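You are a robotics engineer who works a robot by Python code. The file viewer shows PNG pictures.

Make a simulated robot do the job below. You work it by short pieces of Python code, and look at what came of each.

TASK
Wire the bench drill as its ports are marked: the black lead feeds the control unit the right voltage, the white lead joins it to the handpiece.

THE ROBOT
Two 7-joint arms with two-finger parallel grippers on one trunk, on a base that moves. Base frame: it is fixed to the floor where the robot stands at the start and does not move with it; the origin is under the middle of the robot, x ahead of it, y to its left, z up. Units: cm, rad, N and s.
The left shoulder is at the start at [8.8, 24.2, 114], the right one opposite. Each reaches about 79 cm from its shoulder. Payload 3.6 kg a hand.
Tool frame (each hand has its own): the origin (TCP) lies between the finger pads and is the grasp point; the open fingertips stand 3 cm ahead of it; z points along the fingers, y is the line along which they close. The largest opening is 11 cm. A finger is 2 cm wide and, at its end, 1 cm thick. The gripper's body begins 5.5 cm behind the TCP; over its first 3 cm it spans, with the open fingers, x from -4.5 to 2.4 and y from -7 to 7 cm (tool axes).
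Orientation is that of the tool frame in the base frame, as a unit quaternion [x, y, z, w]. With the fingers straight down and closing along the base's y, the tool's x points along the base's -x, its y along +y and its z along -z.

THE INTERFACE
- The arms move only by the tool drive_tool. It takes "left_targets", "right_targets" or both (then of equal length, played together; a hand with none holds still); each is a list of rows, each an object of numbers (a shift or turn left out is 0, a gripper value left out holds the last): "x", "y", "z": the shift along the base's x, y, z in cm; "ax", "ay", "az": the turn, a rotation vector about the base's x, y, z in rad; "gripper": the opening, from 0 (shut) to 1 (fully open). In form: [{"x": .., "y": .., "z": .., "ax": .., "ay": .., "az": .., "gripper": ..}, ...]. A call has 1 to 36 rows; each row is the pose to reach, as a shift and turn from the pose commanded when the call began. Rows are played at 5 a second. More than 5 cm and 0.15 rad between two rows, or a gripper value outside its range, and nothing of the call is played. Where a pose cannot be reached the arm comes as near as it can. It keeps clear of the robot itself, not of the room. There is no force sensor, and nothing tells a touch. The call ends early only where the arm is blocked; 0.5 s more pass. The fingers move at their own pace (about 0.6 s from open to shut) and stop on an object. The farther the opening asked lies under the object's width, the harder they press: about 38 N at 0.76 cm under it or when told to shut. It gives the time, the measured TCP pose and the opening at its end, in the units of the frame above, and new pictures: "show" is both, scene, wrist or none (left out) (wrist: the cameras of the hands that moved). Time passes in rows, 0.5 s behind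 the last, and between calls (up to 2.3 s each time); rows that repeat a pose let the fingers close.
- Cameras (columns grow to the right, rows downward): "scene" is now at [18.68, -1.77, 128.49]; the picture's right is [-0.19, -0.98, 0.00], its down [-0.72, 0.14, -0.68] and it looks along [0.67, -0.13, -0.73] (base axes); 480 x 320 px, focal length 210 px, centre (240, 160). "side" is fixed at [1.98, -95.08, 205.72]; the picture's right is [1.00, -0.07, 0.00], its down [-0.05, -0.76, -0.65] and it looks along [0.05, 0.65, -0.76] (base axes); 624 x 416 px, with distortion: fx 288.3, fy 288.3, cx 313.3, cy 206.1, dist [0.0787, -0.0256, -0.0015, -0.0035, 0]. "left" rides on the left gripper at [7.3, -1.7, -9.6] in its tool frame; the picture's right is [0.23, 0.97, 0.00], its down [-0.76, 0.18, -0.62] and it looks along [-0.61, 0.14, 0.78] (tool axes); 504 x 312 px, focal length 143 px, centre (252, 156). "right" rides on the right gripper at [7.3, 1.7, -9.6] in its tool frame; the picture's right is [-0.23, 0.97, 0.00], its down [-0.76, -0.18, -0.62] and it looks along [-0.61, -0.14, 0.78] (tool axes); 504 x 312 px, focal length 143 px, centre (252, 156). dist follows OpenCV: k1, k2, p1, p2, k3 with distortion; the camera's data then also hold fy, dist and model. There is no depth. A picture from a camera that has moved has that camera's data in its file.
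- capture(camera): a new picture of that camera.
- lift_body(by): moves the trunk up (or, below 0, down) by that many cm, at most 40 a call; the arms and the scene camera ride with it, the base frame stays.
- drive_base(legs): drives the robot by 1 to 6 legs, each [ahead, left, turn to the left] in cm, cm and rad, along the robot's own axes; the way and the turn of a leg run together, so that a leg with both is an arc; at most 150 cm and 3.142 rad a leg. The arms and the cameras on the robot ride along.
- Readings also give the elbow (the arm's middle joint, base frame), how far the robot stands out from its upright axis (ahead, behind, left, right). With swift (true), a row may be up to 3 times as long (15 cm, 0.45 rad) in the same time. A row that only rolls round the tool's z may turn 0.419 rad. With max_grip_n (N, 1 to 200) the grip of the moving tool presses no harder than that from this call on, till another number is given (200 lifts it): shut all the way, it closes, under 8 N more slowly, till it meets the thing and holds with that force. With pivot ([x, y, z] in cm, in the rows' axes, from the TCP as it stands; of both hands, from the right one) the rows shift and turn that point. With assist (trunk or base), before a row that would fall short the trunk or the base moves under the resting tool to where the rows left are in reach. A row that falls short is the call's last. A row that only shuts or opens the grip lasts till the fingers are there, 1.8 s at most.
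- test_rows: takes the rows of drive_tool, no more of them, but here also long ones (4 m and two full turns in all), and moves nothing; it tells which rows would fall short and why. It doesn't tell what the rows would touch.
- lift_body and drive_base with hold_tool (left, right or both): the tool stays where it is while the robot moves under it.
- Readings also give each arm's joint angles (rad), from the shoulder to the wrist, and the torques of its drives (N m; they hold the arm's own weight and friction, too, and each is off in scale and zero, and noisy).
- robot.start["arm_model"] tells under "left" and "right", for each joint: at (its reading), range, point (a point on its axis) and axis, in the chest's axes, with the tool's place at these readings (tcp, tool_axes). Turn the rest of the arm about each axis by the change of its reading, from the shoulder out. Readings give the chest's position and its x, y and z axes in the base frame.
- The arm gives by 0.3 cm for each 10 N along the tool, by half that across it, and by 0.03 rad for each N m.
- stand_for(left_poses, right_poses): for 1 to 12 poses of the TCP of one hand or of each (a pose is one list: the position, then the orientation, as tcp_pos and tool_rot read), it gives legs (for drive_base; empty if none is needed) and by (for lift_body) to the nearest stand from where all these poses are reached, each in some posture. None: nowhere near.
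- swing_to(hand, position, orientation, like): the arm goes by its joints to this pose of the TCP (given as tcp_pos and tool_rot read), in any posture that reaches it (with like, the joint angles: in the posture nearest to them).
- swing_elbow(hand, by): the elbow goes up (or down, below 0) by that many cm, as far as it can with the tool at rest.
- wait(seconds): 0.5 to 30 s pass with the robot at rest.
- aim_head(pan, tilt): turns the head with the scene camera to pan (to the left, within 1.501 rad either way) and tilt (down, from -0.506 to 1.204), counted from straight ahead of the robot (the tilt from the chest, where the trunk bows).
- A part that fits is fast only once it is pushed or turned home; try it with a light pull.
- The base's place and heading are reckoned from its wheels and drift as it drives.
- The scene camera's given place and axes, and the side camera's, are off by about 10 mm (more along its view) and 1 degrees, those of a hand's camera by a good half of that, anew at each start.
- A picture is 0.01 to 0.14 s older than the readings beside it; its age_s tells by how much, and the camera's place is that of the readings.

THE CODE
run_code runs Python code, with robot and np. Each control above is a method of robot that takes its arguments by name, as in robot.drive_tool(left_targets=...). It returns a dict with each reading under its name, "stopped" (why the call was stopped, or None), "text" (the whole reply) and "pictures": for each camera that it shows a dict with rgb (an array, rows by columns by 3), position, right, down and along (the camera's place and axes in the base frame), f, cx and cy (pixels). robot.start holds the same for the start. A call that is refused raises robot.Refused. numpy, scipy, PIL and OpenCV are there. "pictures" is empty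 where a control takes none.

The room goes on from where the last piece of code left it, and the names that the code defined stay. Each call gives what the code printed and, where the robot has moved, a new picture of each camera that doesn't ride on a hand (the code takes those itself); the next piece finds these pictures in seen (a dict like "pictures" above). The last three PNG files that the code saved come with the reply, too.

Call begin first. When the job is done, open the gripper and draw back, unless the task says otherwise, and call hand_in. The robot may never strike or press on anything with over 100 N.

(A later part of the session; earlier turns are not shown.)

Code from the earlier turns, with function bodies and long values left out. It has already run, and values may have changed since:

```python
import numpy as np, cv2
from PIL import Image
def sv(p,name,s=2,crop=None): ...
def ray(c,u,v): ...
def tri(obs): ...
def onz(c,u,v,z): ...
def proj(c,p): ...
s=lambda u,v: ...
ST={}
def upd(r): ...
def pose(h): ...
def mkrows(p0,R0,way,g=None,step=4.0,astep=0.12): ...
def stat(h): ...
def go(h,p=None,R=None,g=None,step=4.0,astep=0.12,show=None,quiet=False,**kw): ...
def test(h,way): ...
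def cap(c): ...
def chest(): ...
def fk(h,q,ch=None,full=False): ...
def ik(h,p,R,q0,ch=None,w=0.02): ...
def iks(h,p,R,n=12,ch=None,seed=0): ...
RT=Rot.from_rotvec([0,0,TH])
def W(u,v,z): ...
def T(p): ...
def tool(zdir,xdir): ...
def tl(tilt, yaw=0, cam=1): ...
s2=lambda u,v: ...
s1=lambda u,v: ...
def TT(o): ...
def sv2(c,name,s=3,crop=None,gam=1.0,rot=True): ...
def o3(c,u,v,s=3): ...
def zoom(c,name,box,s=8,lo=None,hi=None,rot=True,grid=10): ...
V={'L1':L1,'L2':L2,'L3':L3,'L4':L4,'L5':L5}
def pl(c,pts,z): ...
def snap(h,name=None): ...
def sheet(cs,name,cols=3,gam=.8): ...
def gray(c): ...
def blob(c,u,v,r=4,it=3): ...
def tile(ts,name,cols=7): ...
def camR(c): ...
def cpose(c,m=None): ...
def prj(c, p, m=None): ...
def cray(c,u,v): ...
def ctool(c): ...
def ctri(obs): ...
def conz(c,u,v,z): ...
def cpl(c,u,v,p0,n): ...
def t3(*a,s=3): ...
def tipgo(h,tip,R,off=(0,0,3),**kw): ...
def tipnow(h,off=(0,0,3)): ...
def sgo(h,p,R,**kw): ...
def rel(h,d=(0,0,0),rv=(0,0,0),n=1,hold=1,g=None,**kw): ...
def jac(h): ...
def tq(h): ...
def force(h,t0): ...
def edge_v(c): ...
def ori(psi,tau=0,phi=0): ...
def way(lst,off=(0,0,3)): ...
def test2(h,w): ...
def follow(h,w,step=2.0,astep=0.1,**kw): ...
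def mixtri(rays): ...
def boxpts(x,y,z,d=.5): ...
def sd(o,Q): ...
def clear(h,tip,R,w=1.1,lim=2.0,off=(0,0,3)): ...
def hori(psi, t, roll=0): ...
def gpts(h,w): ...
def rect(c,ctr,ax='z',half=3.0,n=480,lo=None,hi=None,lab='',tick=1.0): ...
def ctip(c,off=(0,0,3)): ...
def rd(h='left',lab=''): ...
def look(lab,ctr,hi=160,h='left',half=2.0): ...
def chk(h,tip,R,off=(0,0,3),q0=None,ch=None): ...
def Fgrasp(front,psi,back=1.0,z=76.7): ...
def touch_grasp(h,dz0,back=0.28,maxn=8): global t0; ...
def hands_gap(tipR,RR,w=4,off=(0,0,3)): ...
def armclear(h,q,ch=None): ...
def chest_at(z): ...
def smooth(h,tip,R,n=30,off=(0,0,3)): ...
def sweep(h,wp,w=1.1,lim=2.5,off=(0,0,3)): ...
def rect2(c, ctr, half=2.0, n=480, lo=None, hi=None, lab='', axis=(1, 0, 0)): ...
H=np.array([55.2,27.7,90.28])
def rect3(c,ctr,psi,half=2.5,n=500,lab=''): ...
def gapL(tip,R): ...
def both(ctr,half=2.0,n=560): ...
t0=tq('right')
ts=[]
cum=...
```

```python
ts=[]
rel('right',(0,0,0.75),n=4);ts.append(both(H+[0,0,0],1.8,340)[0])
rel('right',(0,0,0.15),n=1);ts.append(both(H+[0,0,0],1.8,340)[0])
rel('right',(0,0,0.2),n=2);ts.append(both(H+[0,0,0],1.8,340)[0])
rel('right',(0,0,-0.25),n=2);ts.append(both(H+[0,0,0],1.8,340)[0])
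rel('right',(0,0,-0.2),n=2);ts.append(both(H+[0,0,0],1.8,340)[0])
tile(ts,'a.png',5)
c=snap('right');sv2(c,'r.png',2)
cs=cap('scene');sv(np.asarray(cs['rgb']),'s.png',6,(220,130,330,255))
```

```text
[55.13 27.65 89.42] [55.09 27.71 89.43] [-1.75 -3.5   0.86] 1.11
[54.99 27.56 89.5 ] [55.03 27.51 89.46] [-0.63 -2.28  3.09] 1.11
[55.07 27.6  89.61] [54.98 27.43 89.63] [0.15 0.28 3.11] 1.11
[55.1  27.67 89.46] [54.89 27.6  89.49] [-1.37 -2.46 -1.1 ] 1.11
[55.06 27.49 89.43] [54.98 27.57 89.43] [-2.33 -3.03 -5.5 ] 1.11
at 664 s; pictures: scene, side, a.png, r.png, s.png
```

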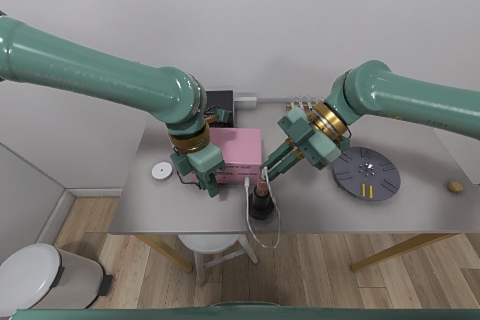

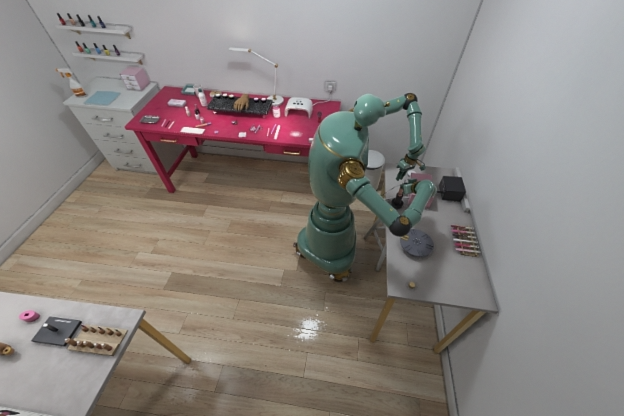

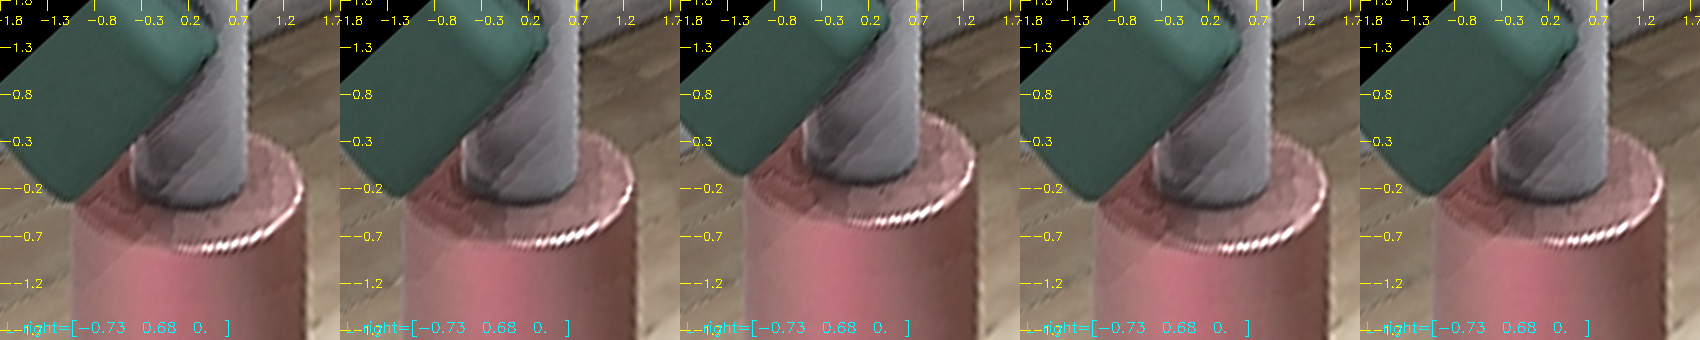

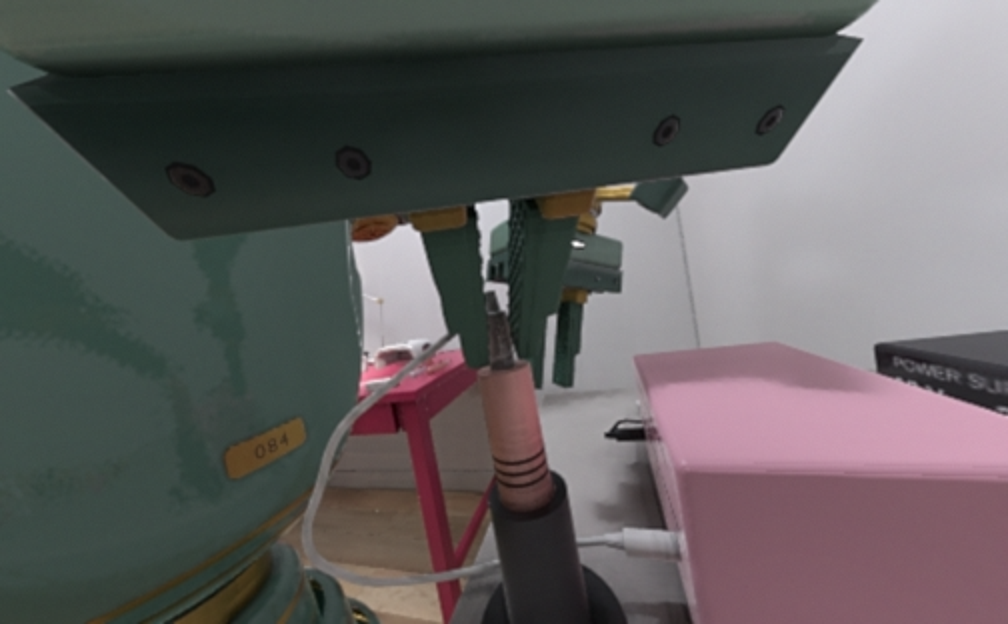

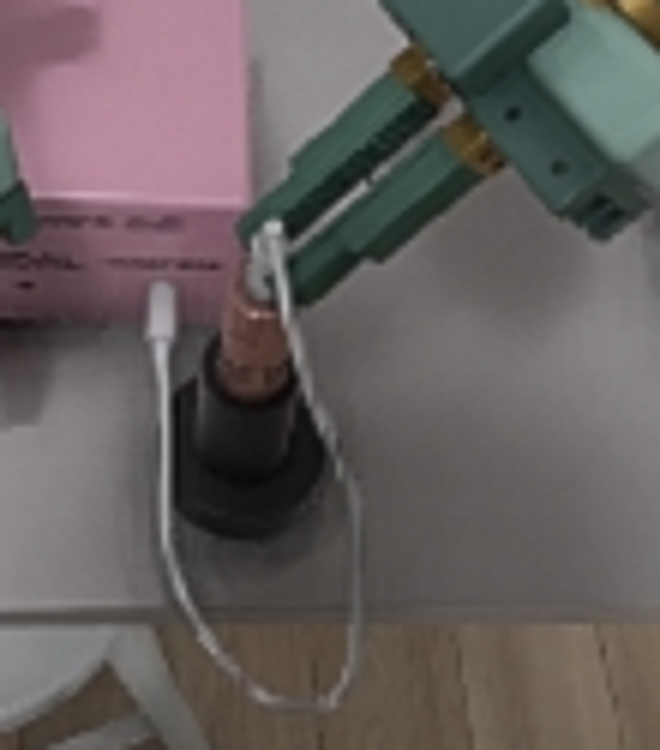

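```python
rel('right',(0,0,0.08),n=1)
rel('right',g=0.22,hold=4);ts=[both(H+[0,0,1],3,420)[0]]
zt=T(pose('right')[1].apply([0,0,1]));d=-zt*np.array([1,1,.7])
rel('right',tuple(d*2),n=5);ts.append(both(H+[0,0,1],3,420)[0])
rel('right',tuple(d*4),n=6);ts.append(both(H+[0,0,1],3,420)[0])
tile(ts,'a.png',3)
c=snap('right','end1');sv2(c,'r.png',2)
cs=cap('scene');sv(np.asarray(cs['rgb']),'s.png',6,(220,130,330,255))
```

```text
[55.03 27.58 89.27] [55.08 27.56 89.13] [-1.05 -0.94  0.78] 2.4
[55.78 26.26 90.15] [55.63 26.25 90.24] [ 0.12 -1.19 -0.42] 2.4
[57.04 23.55 92.14] [57.   23.57 92.09] [-0.52 -3.15  1.49] 2.4
at 669 s; pictures: scene, side, a.png, r.png, s.png
```

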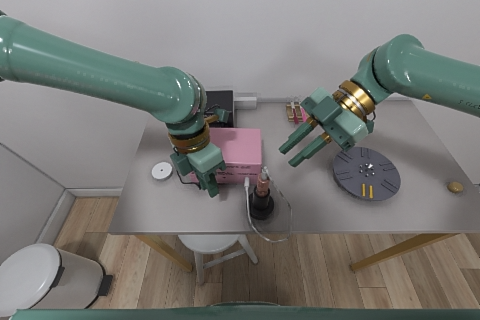

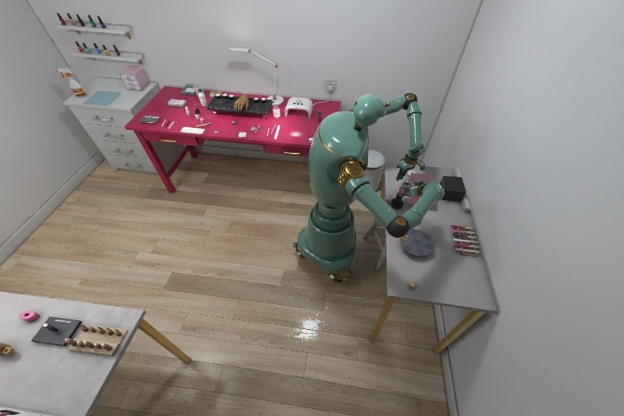

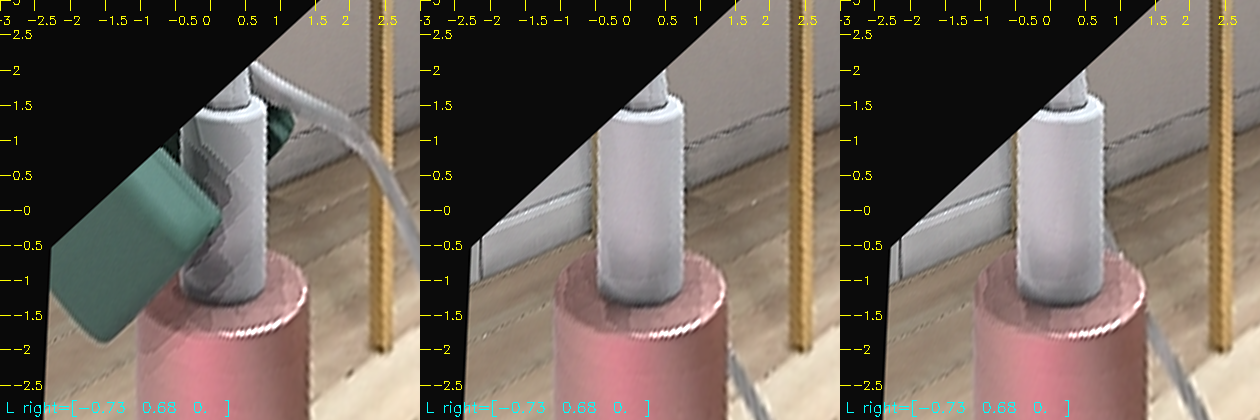

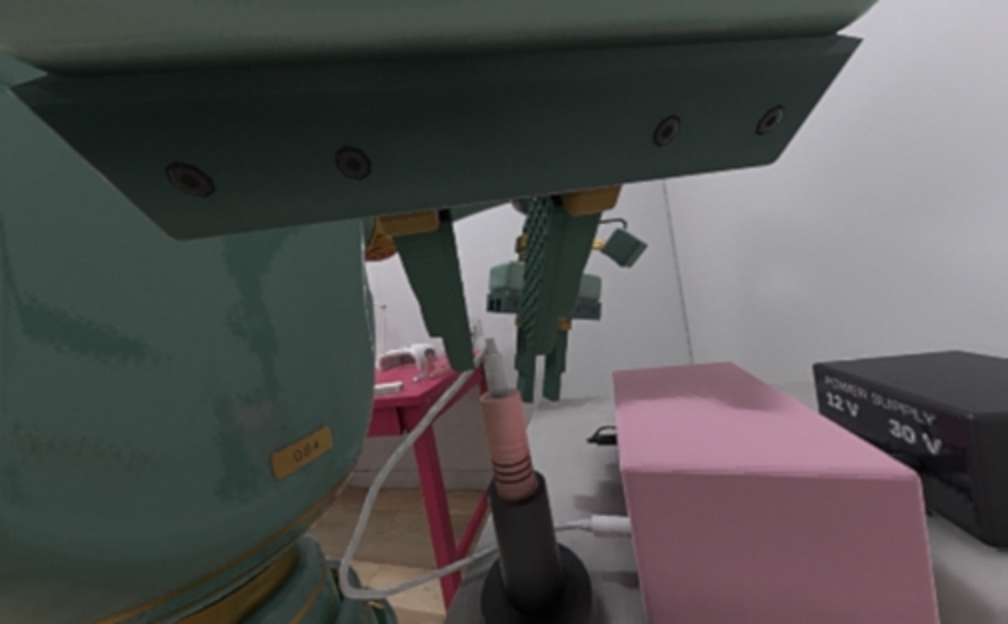

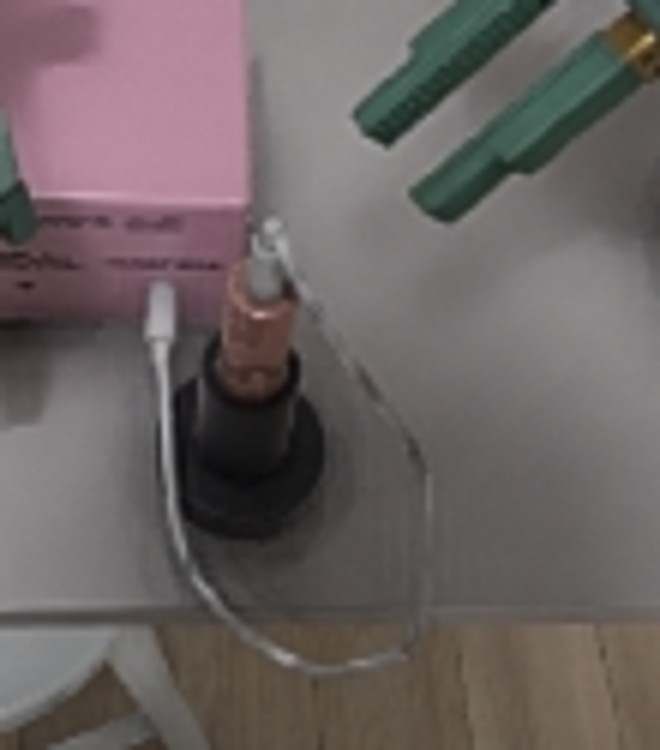

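```python
cl=snap('left','endL');sv2(cl,'l.png',2)
wl=[((56,42,93),ori(-40,8,230)),((60,48,99),ori(-20,10,330))]
sweep('left',wl,2,3.5);follow('left',way(wl),2,0.08)
wr=[((63,20,96),ori(285,35,100)),((75,22,94),ori(270,20,90)),((77.5,29,88),ori(270,22,90))]
sweep('right',wr,2.4,3.5);follow('right',way(wr),2,0.08)
c=snap('right','end2');sv2(c,'r.png',2)
print(list(V.keys()));print(robot.start['pictures'].keys())
```

```text
(56, 42, 93) [ 2.25  0.57 -2.09  2.12  2.3  -1.27 -2.15] 0.0 {}
(60, 48, 99) [ 2.5   0.74 -2.18  2.19  2.22 -1.31 -1.86] 0.0 {}
2 every row is in reach
left [60.   47.87 98.92] 2.06 [2.506, 0.735, -2.182, 2.197, 2.217, -1.297, -1.855]
(63, 20, 96) [ 1.7   0.88 -1.48  1.88  2.38 -1.4  -0.51] 0.0 {}
(75, 22, 94) [ 1.81  0.5  -1.62  1.36  2.31 -1.55 -0.3 ] 0.0 {}
(77.5, 29, 88) [ 1.69  0.27 -1.62  1.09  2.22 -1.43 -0.4 ] 0.0 {('fing', 'pink'): 1.9}
3 every row is in reach
right [77.63 29.01 87.99] 2.4 [1.676, 0.269, -1.588, 1.093, 2.201, -1.45, -0.391]
['L1', 'L2', 'L3', 'L4', 'L5', 'L6', 'L8', 'A1', 'A2', 'B0', 'B00', 'C1', 'C2', 'C3', 'C4', 'RR1', 'RR2', 'D1', 'E1', 'E2', 'H1', 'J1', 'J2', 'K1', 'K2', 'H2', 'M1', 'N1', 'N2', 'U1', 'U2', 'W1', 'Y1', 'Y2', 'H3', 'B1', 'B2', 'B3', 'Bg', 'H0', 'HL0', 'end1', 'endL', 'end2']
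dict_keys(['scene', 'right', 'left', 'side'])
at 676 s; pictures: scene, side, l.png, r.png
```

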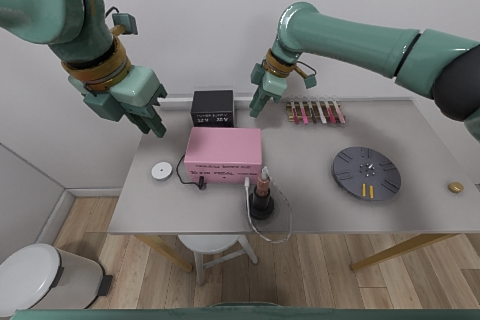

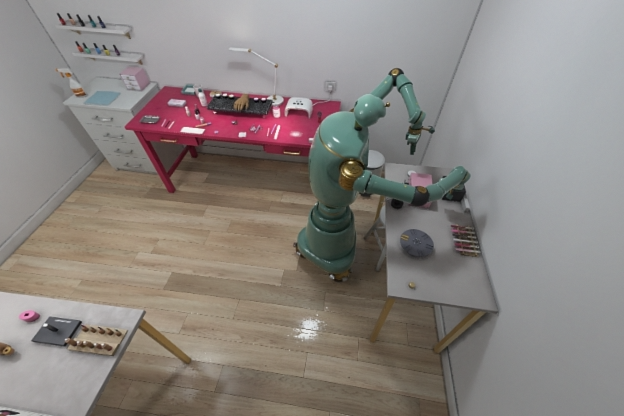

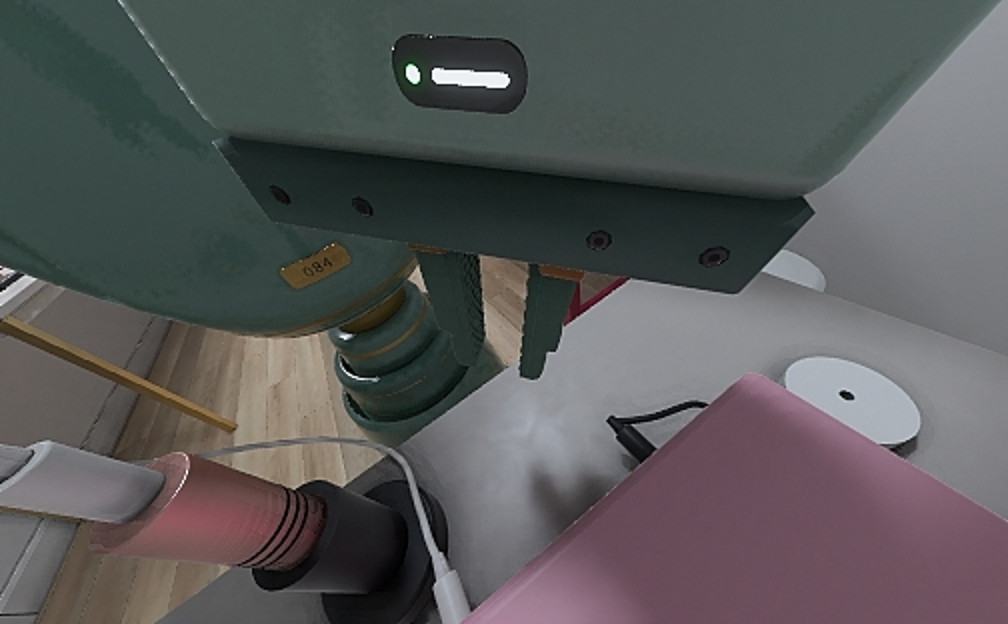

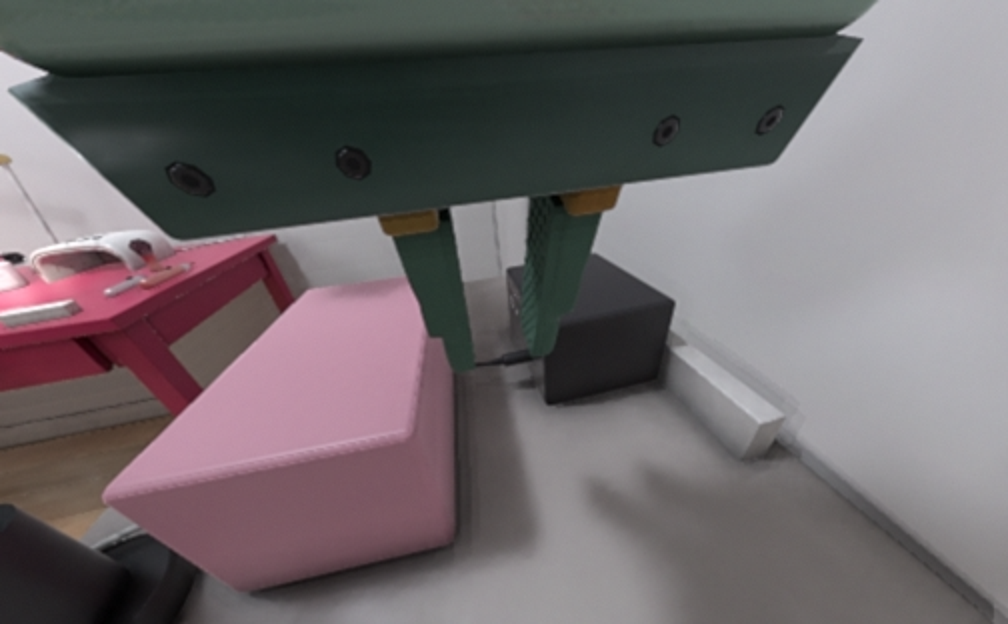

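```python
smooth('right',(77.5,36,90),ori(270,15,90),14)
rel('right',g=0.6,hold=3)
c=snap('right','end3');sv2(c,'r.png',2)
Image.fromarray(rect2(c,(81,38,79),4,640,axis=(1,0,0))).save('a.png')
```

```text
1 every row is in reach
right [77.3  35.81 89.99] 2.4 [1.742, -0.003, -1.641, 0.859, 2.243, -1.557, -0.284]
at 680 s; pictures: scene, side, r.png, a.png
```

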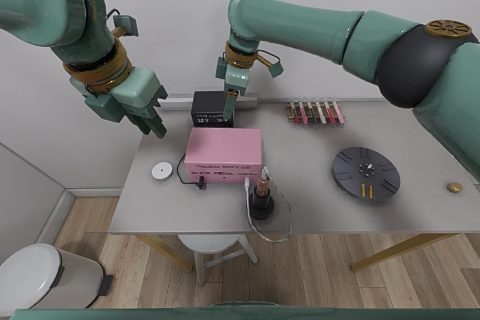

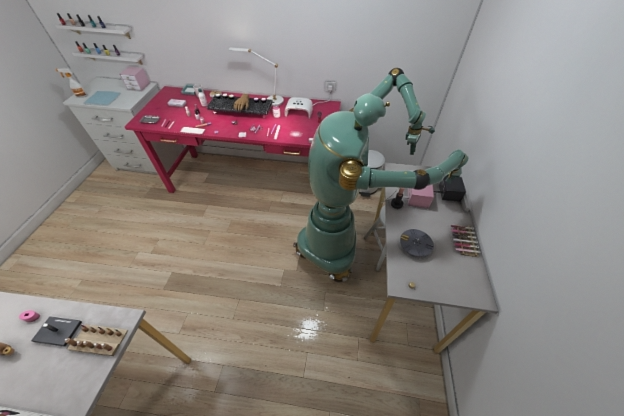

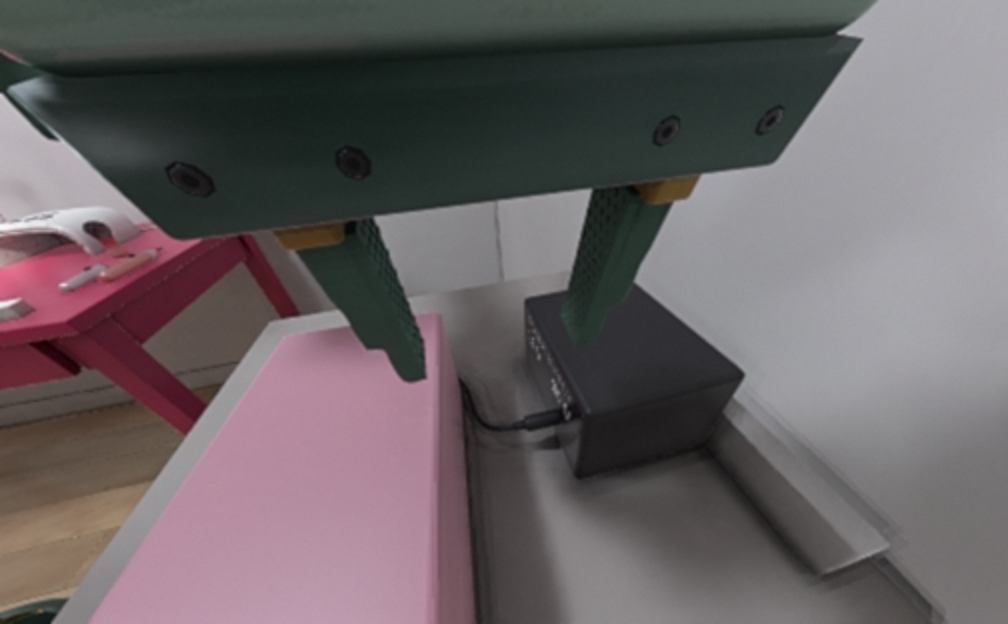

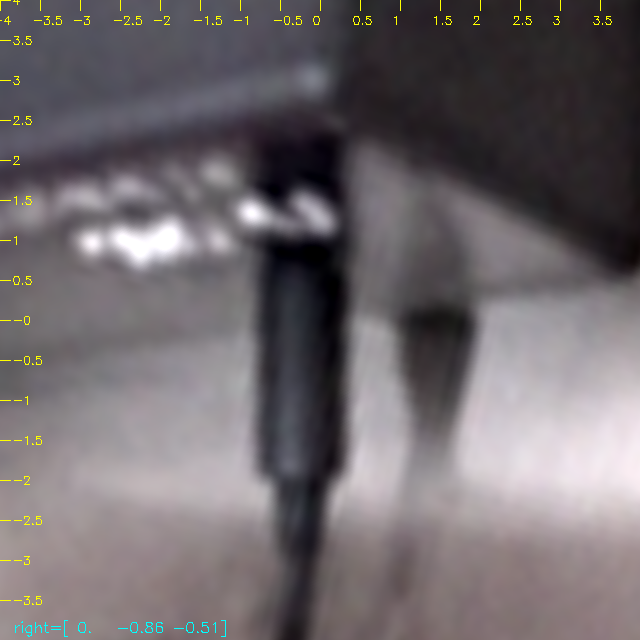

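```python
wr=[((74,22,97),ori(270,20,90)),((62,4,100),ori(260,20,70))]
sweep('right',wr,7,4);follow('right',way(wr),3,0.1)
rel('right',g=1,hold=3)
wl=[((59,56,101),ori(-10,15,330))]
sweep('left',wl,11,4);follow('left',way(wl),3,0.1)
rel('left',g=1,hold=3)
robot.wait(seconds=3)
cs=cap('scene');sv(np.asarray(cs['rgb']),'s.png',6,(140,80,320,255))
sd_=cap('side')
a=np.asarray(robot.start['pictures']['side']['rgb']);b=np.asarray(sd_['rgb'])
z=lambda im:cv2.resize(im[140:320,350:510],None,fx=4,fy=4,interpolation=cv2.INTER_CUBIC)
Image.fromarray(np.hstack([z(a),z(b)])).save('a.png')
print(ST['left_opening'],ST['right_opening'])
```

```text
(74, 22, 97) [ 1.85  0.52 -1.59  1.41  2.35 -1.6  -0.24] 0.0 {}
(62, 4, 100) [ 1.97  1.25 -1.59  2.04  2.36 -1.66 -0.11] 0.0 {}
2 every row is in reach
right [ 61.95   4.1  100.25] 6.54 [1.97, 1.255, -1.58, 2.046, 2.354, -1.656, -0.103]
(59, 56, 101) [ 2.66  1.08 -2.28  2.29  2.2  -1.41 -1.84] 0.0 {}
1 every row is in reach
left [ 59.11  56.15 101.1 ] 2.06 [2.515, 1.136, -2.112, 2.288, 2.201, -1.508, -1.787]
10.98 10.98
at 691 s; pictures: scene, side, s.png, a.png
```

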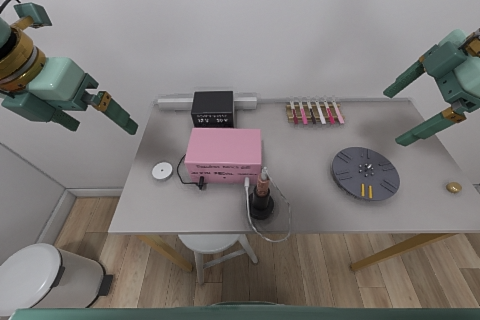

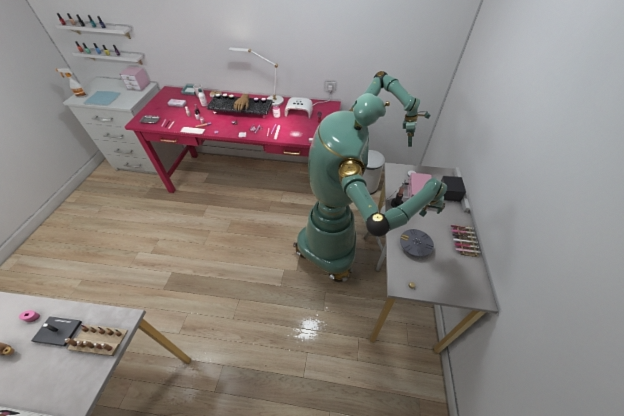

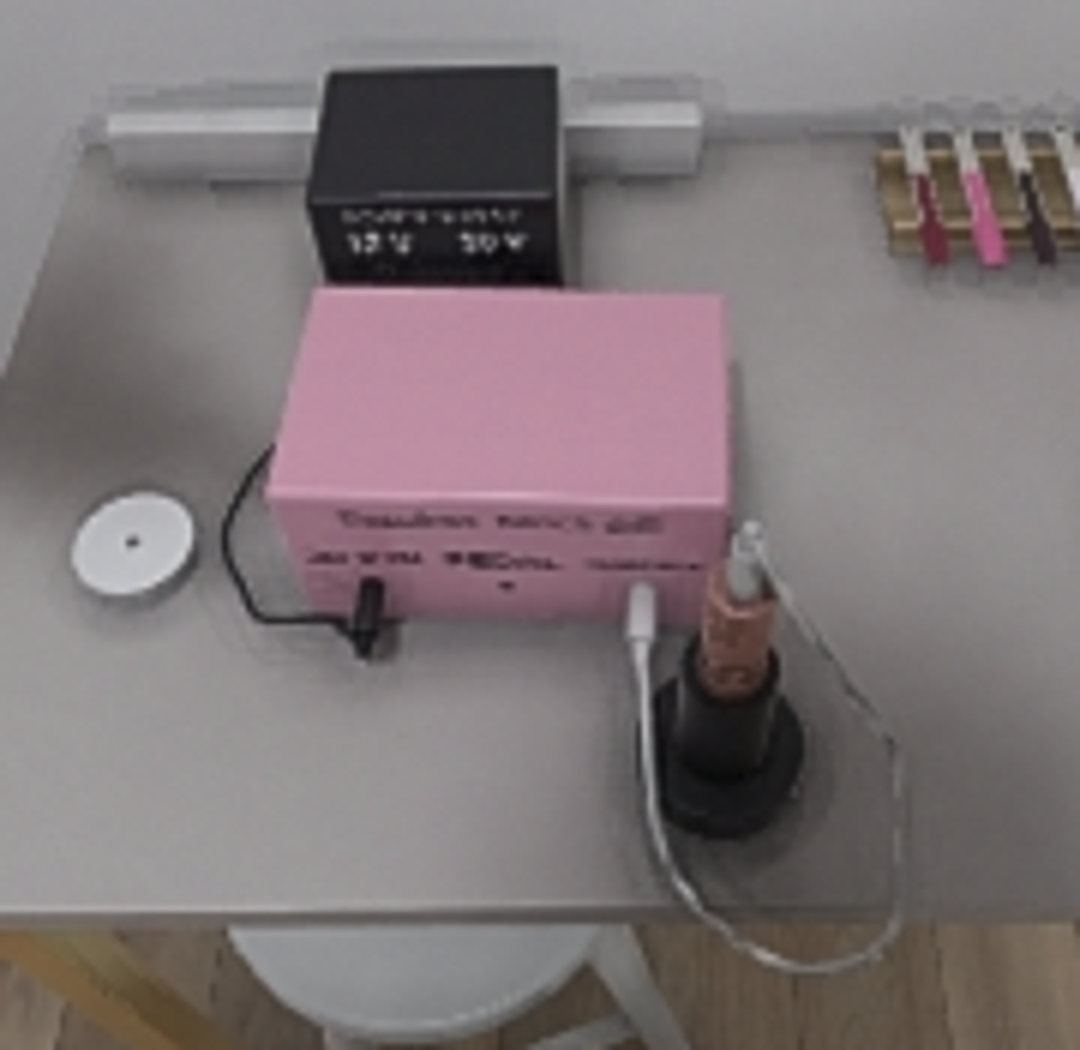

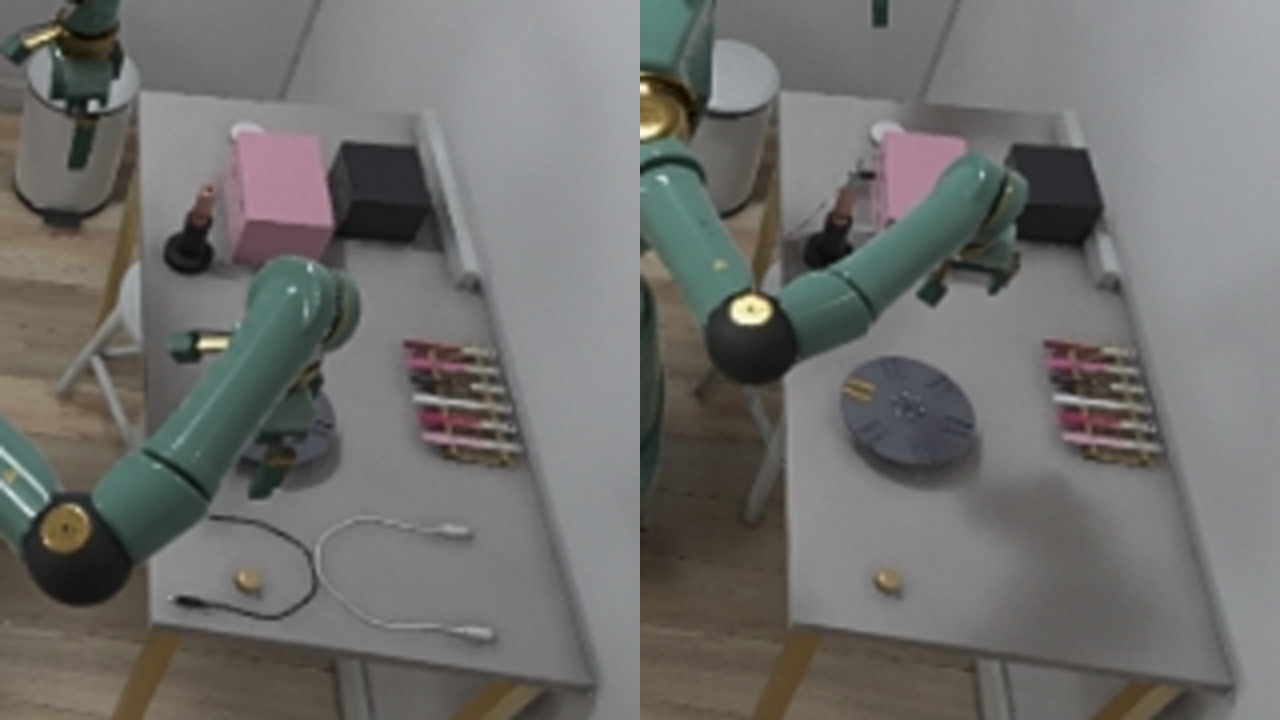

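```python
wr=[((56,-8,101),ori(255,15,60))]
sweep('right',wr,11,4);follow('right',way(wr),3,0.1)
ims=[np.asarray(cap('side')['rgb']).astype(float) for _ in range(3)];b=np.mean(ims,0)
sc=robot.start['pictures']['side'];a=np.asarray(sc['rgb']).astype(float)
print({k:v for k,v in sc.items() if k!='rgb'})
Rm=np.array([sc['right'],sc['down'],sc['along']]);o=np.array(sc['position']);K=np.array([[288.3,0,313.3],[0,288.3,206.1],[0,0,1]]);D=np.array([0.0787,-0.0256,-0.0015,-0.0035,0])
def srect(im,ctr,half=13,n=650):
    g=((np.arange(n)+.5)/n-.5)*2*half;X,Y=np.meshgrid(g,g);Q=np.stack([ctr[0]+X,ctr[1]-Y,0*X+ctr[2]],-1).reshape(-1,3)
    P=(RT.apply(Q)-o)@Rm.T;uv=cv2.projectPoints(P,np.zeros(3),np.zeros(3),K,D)[0].reshape(n,n,2).astype(np.float32)-.5
    r=cv2.remap(im.astype(np.float32),uv[...,0],uv[...,1],cv2.INTER_CUBIC);r=(np.clip(r/170,0,1)**.7*255).astype(np.uint8).copy()
    for val in range(int(ctr[0]-half)+1,int(ctr[0]+half),2):
        k=int((val-ctr[0])/half/2*n+n/2);cv2.line(r,(k,0),(k,10),(255,255,0));cv2.putText(r,str(val),(k-8,24),0,.4,(255,255,0))
    for val in range(int(ctr[1]-half)+1,int(ctr[1]+half),2):
        k=int(-(val-ctr[1])/half/2*n+n/2);cv2.line(r,(0,k),(10,k),(255,255,0));cv2.putText(r,str(val),(12,k+4),0,.4,(255,255,0))
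    return r
tile([srect(a,(85,41,84.2)),srect(b,(85,41,84.2))],'a.png',2)
```

```text
(56, -8, 101) [ 2.06  1.58 -1.58  2.08  2.48 -1.95 -0.15] 0.0 {}
1 every row is in reach
right [ 55.87  -8.05 100.83] 10.98 [1.998, 1.585, -1.525, 2.079, 2.473, -1.944, -0.159]
{'position': array([  1.98, -95.08, 205.72]), 'right': array([ 1.  , -0.07,  0.  ]), 'down': array([-0.05, -0.76, -0.65]), 'along': array([ 0.05,  0.65, -0.76]), 'f': 288.3, 'cx': 313.3, 'cy': 206.1, 'fy': 288.3, 'dist': array([ 0.08, -0.03, -0.  , -0.  ,  0.  ]), 'model': 'radial', 'age_s': 0.056}
at 692 s; pictures: scene, side, a.png
```

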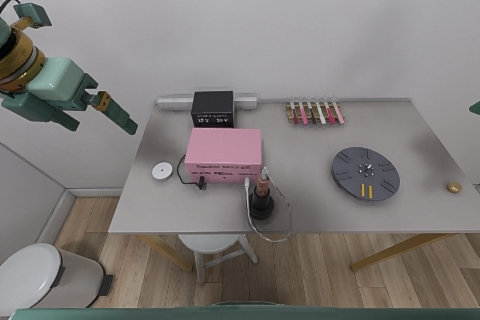

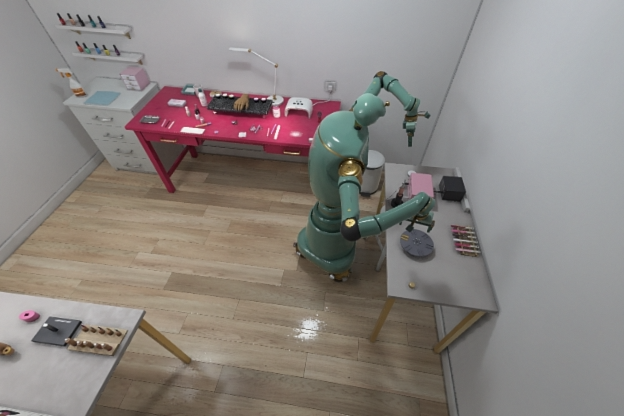

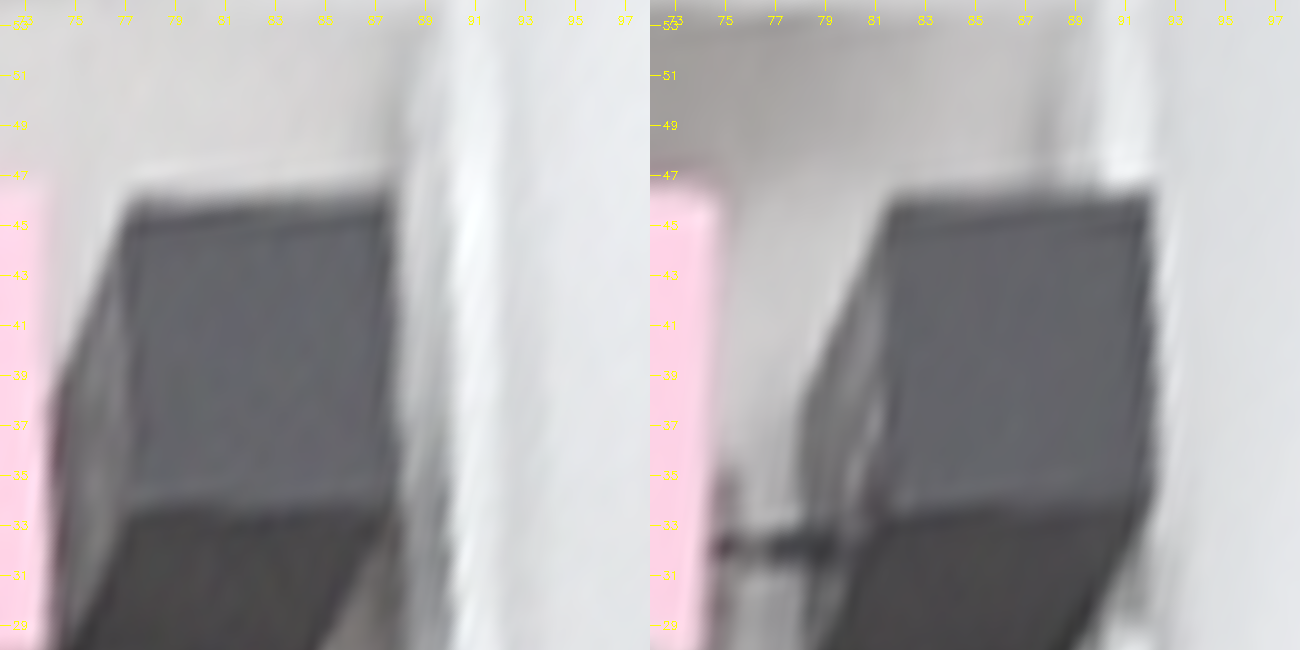

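Request:
hand_in()

```text
Handed in.
```

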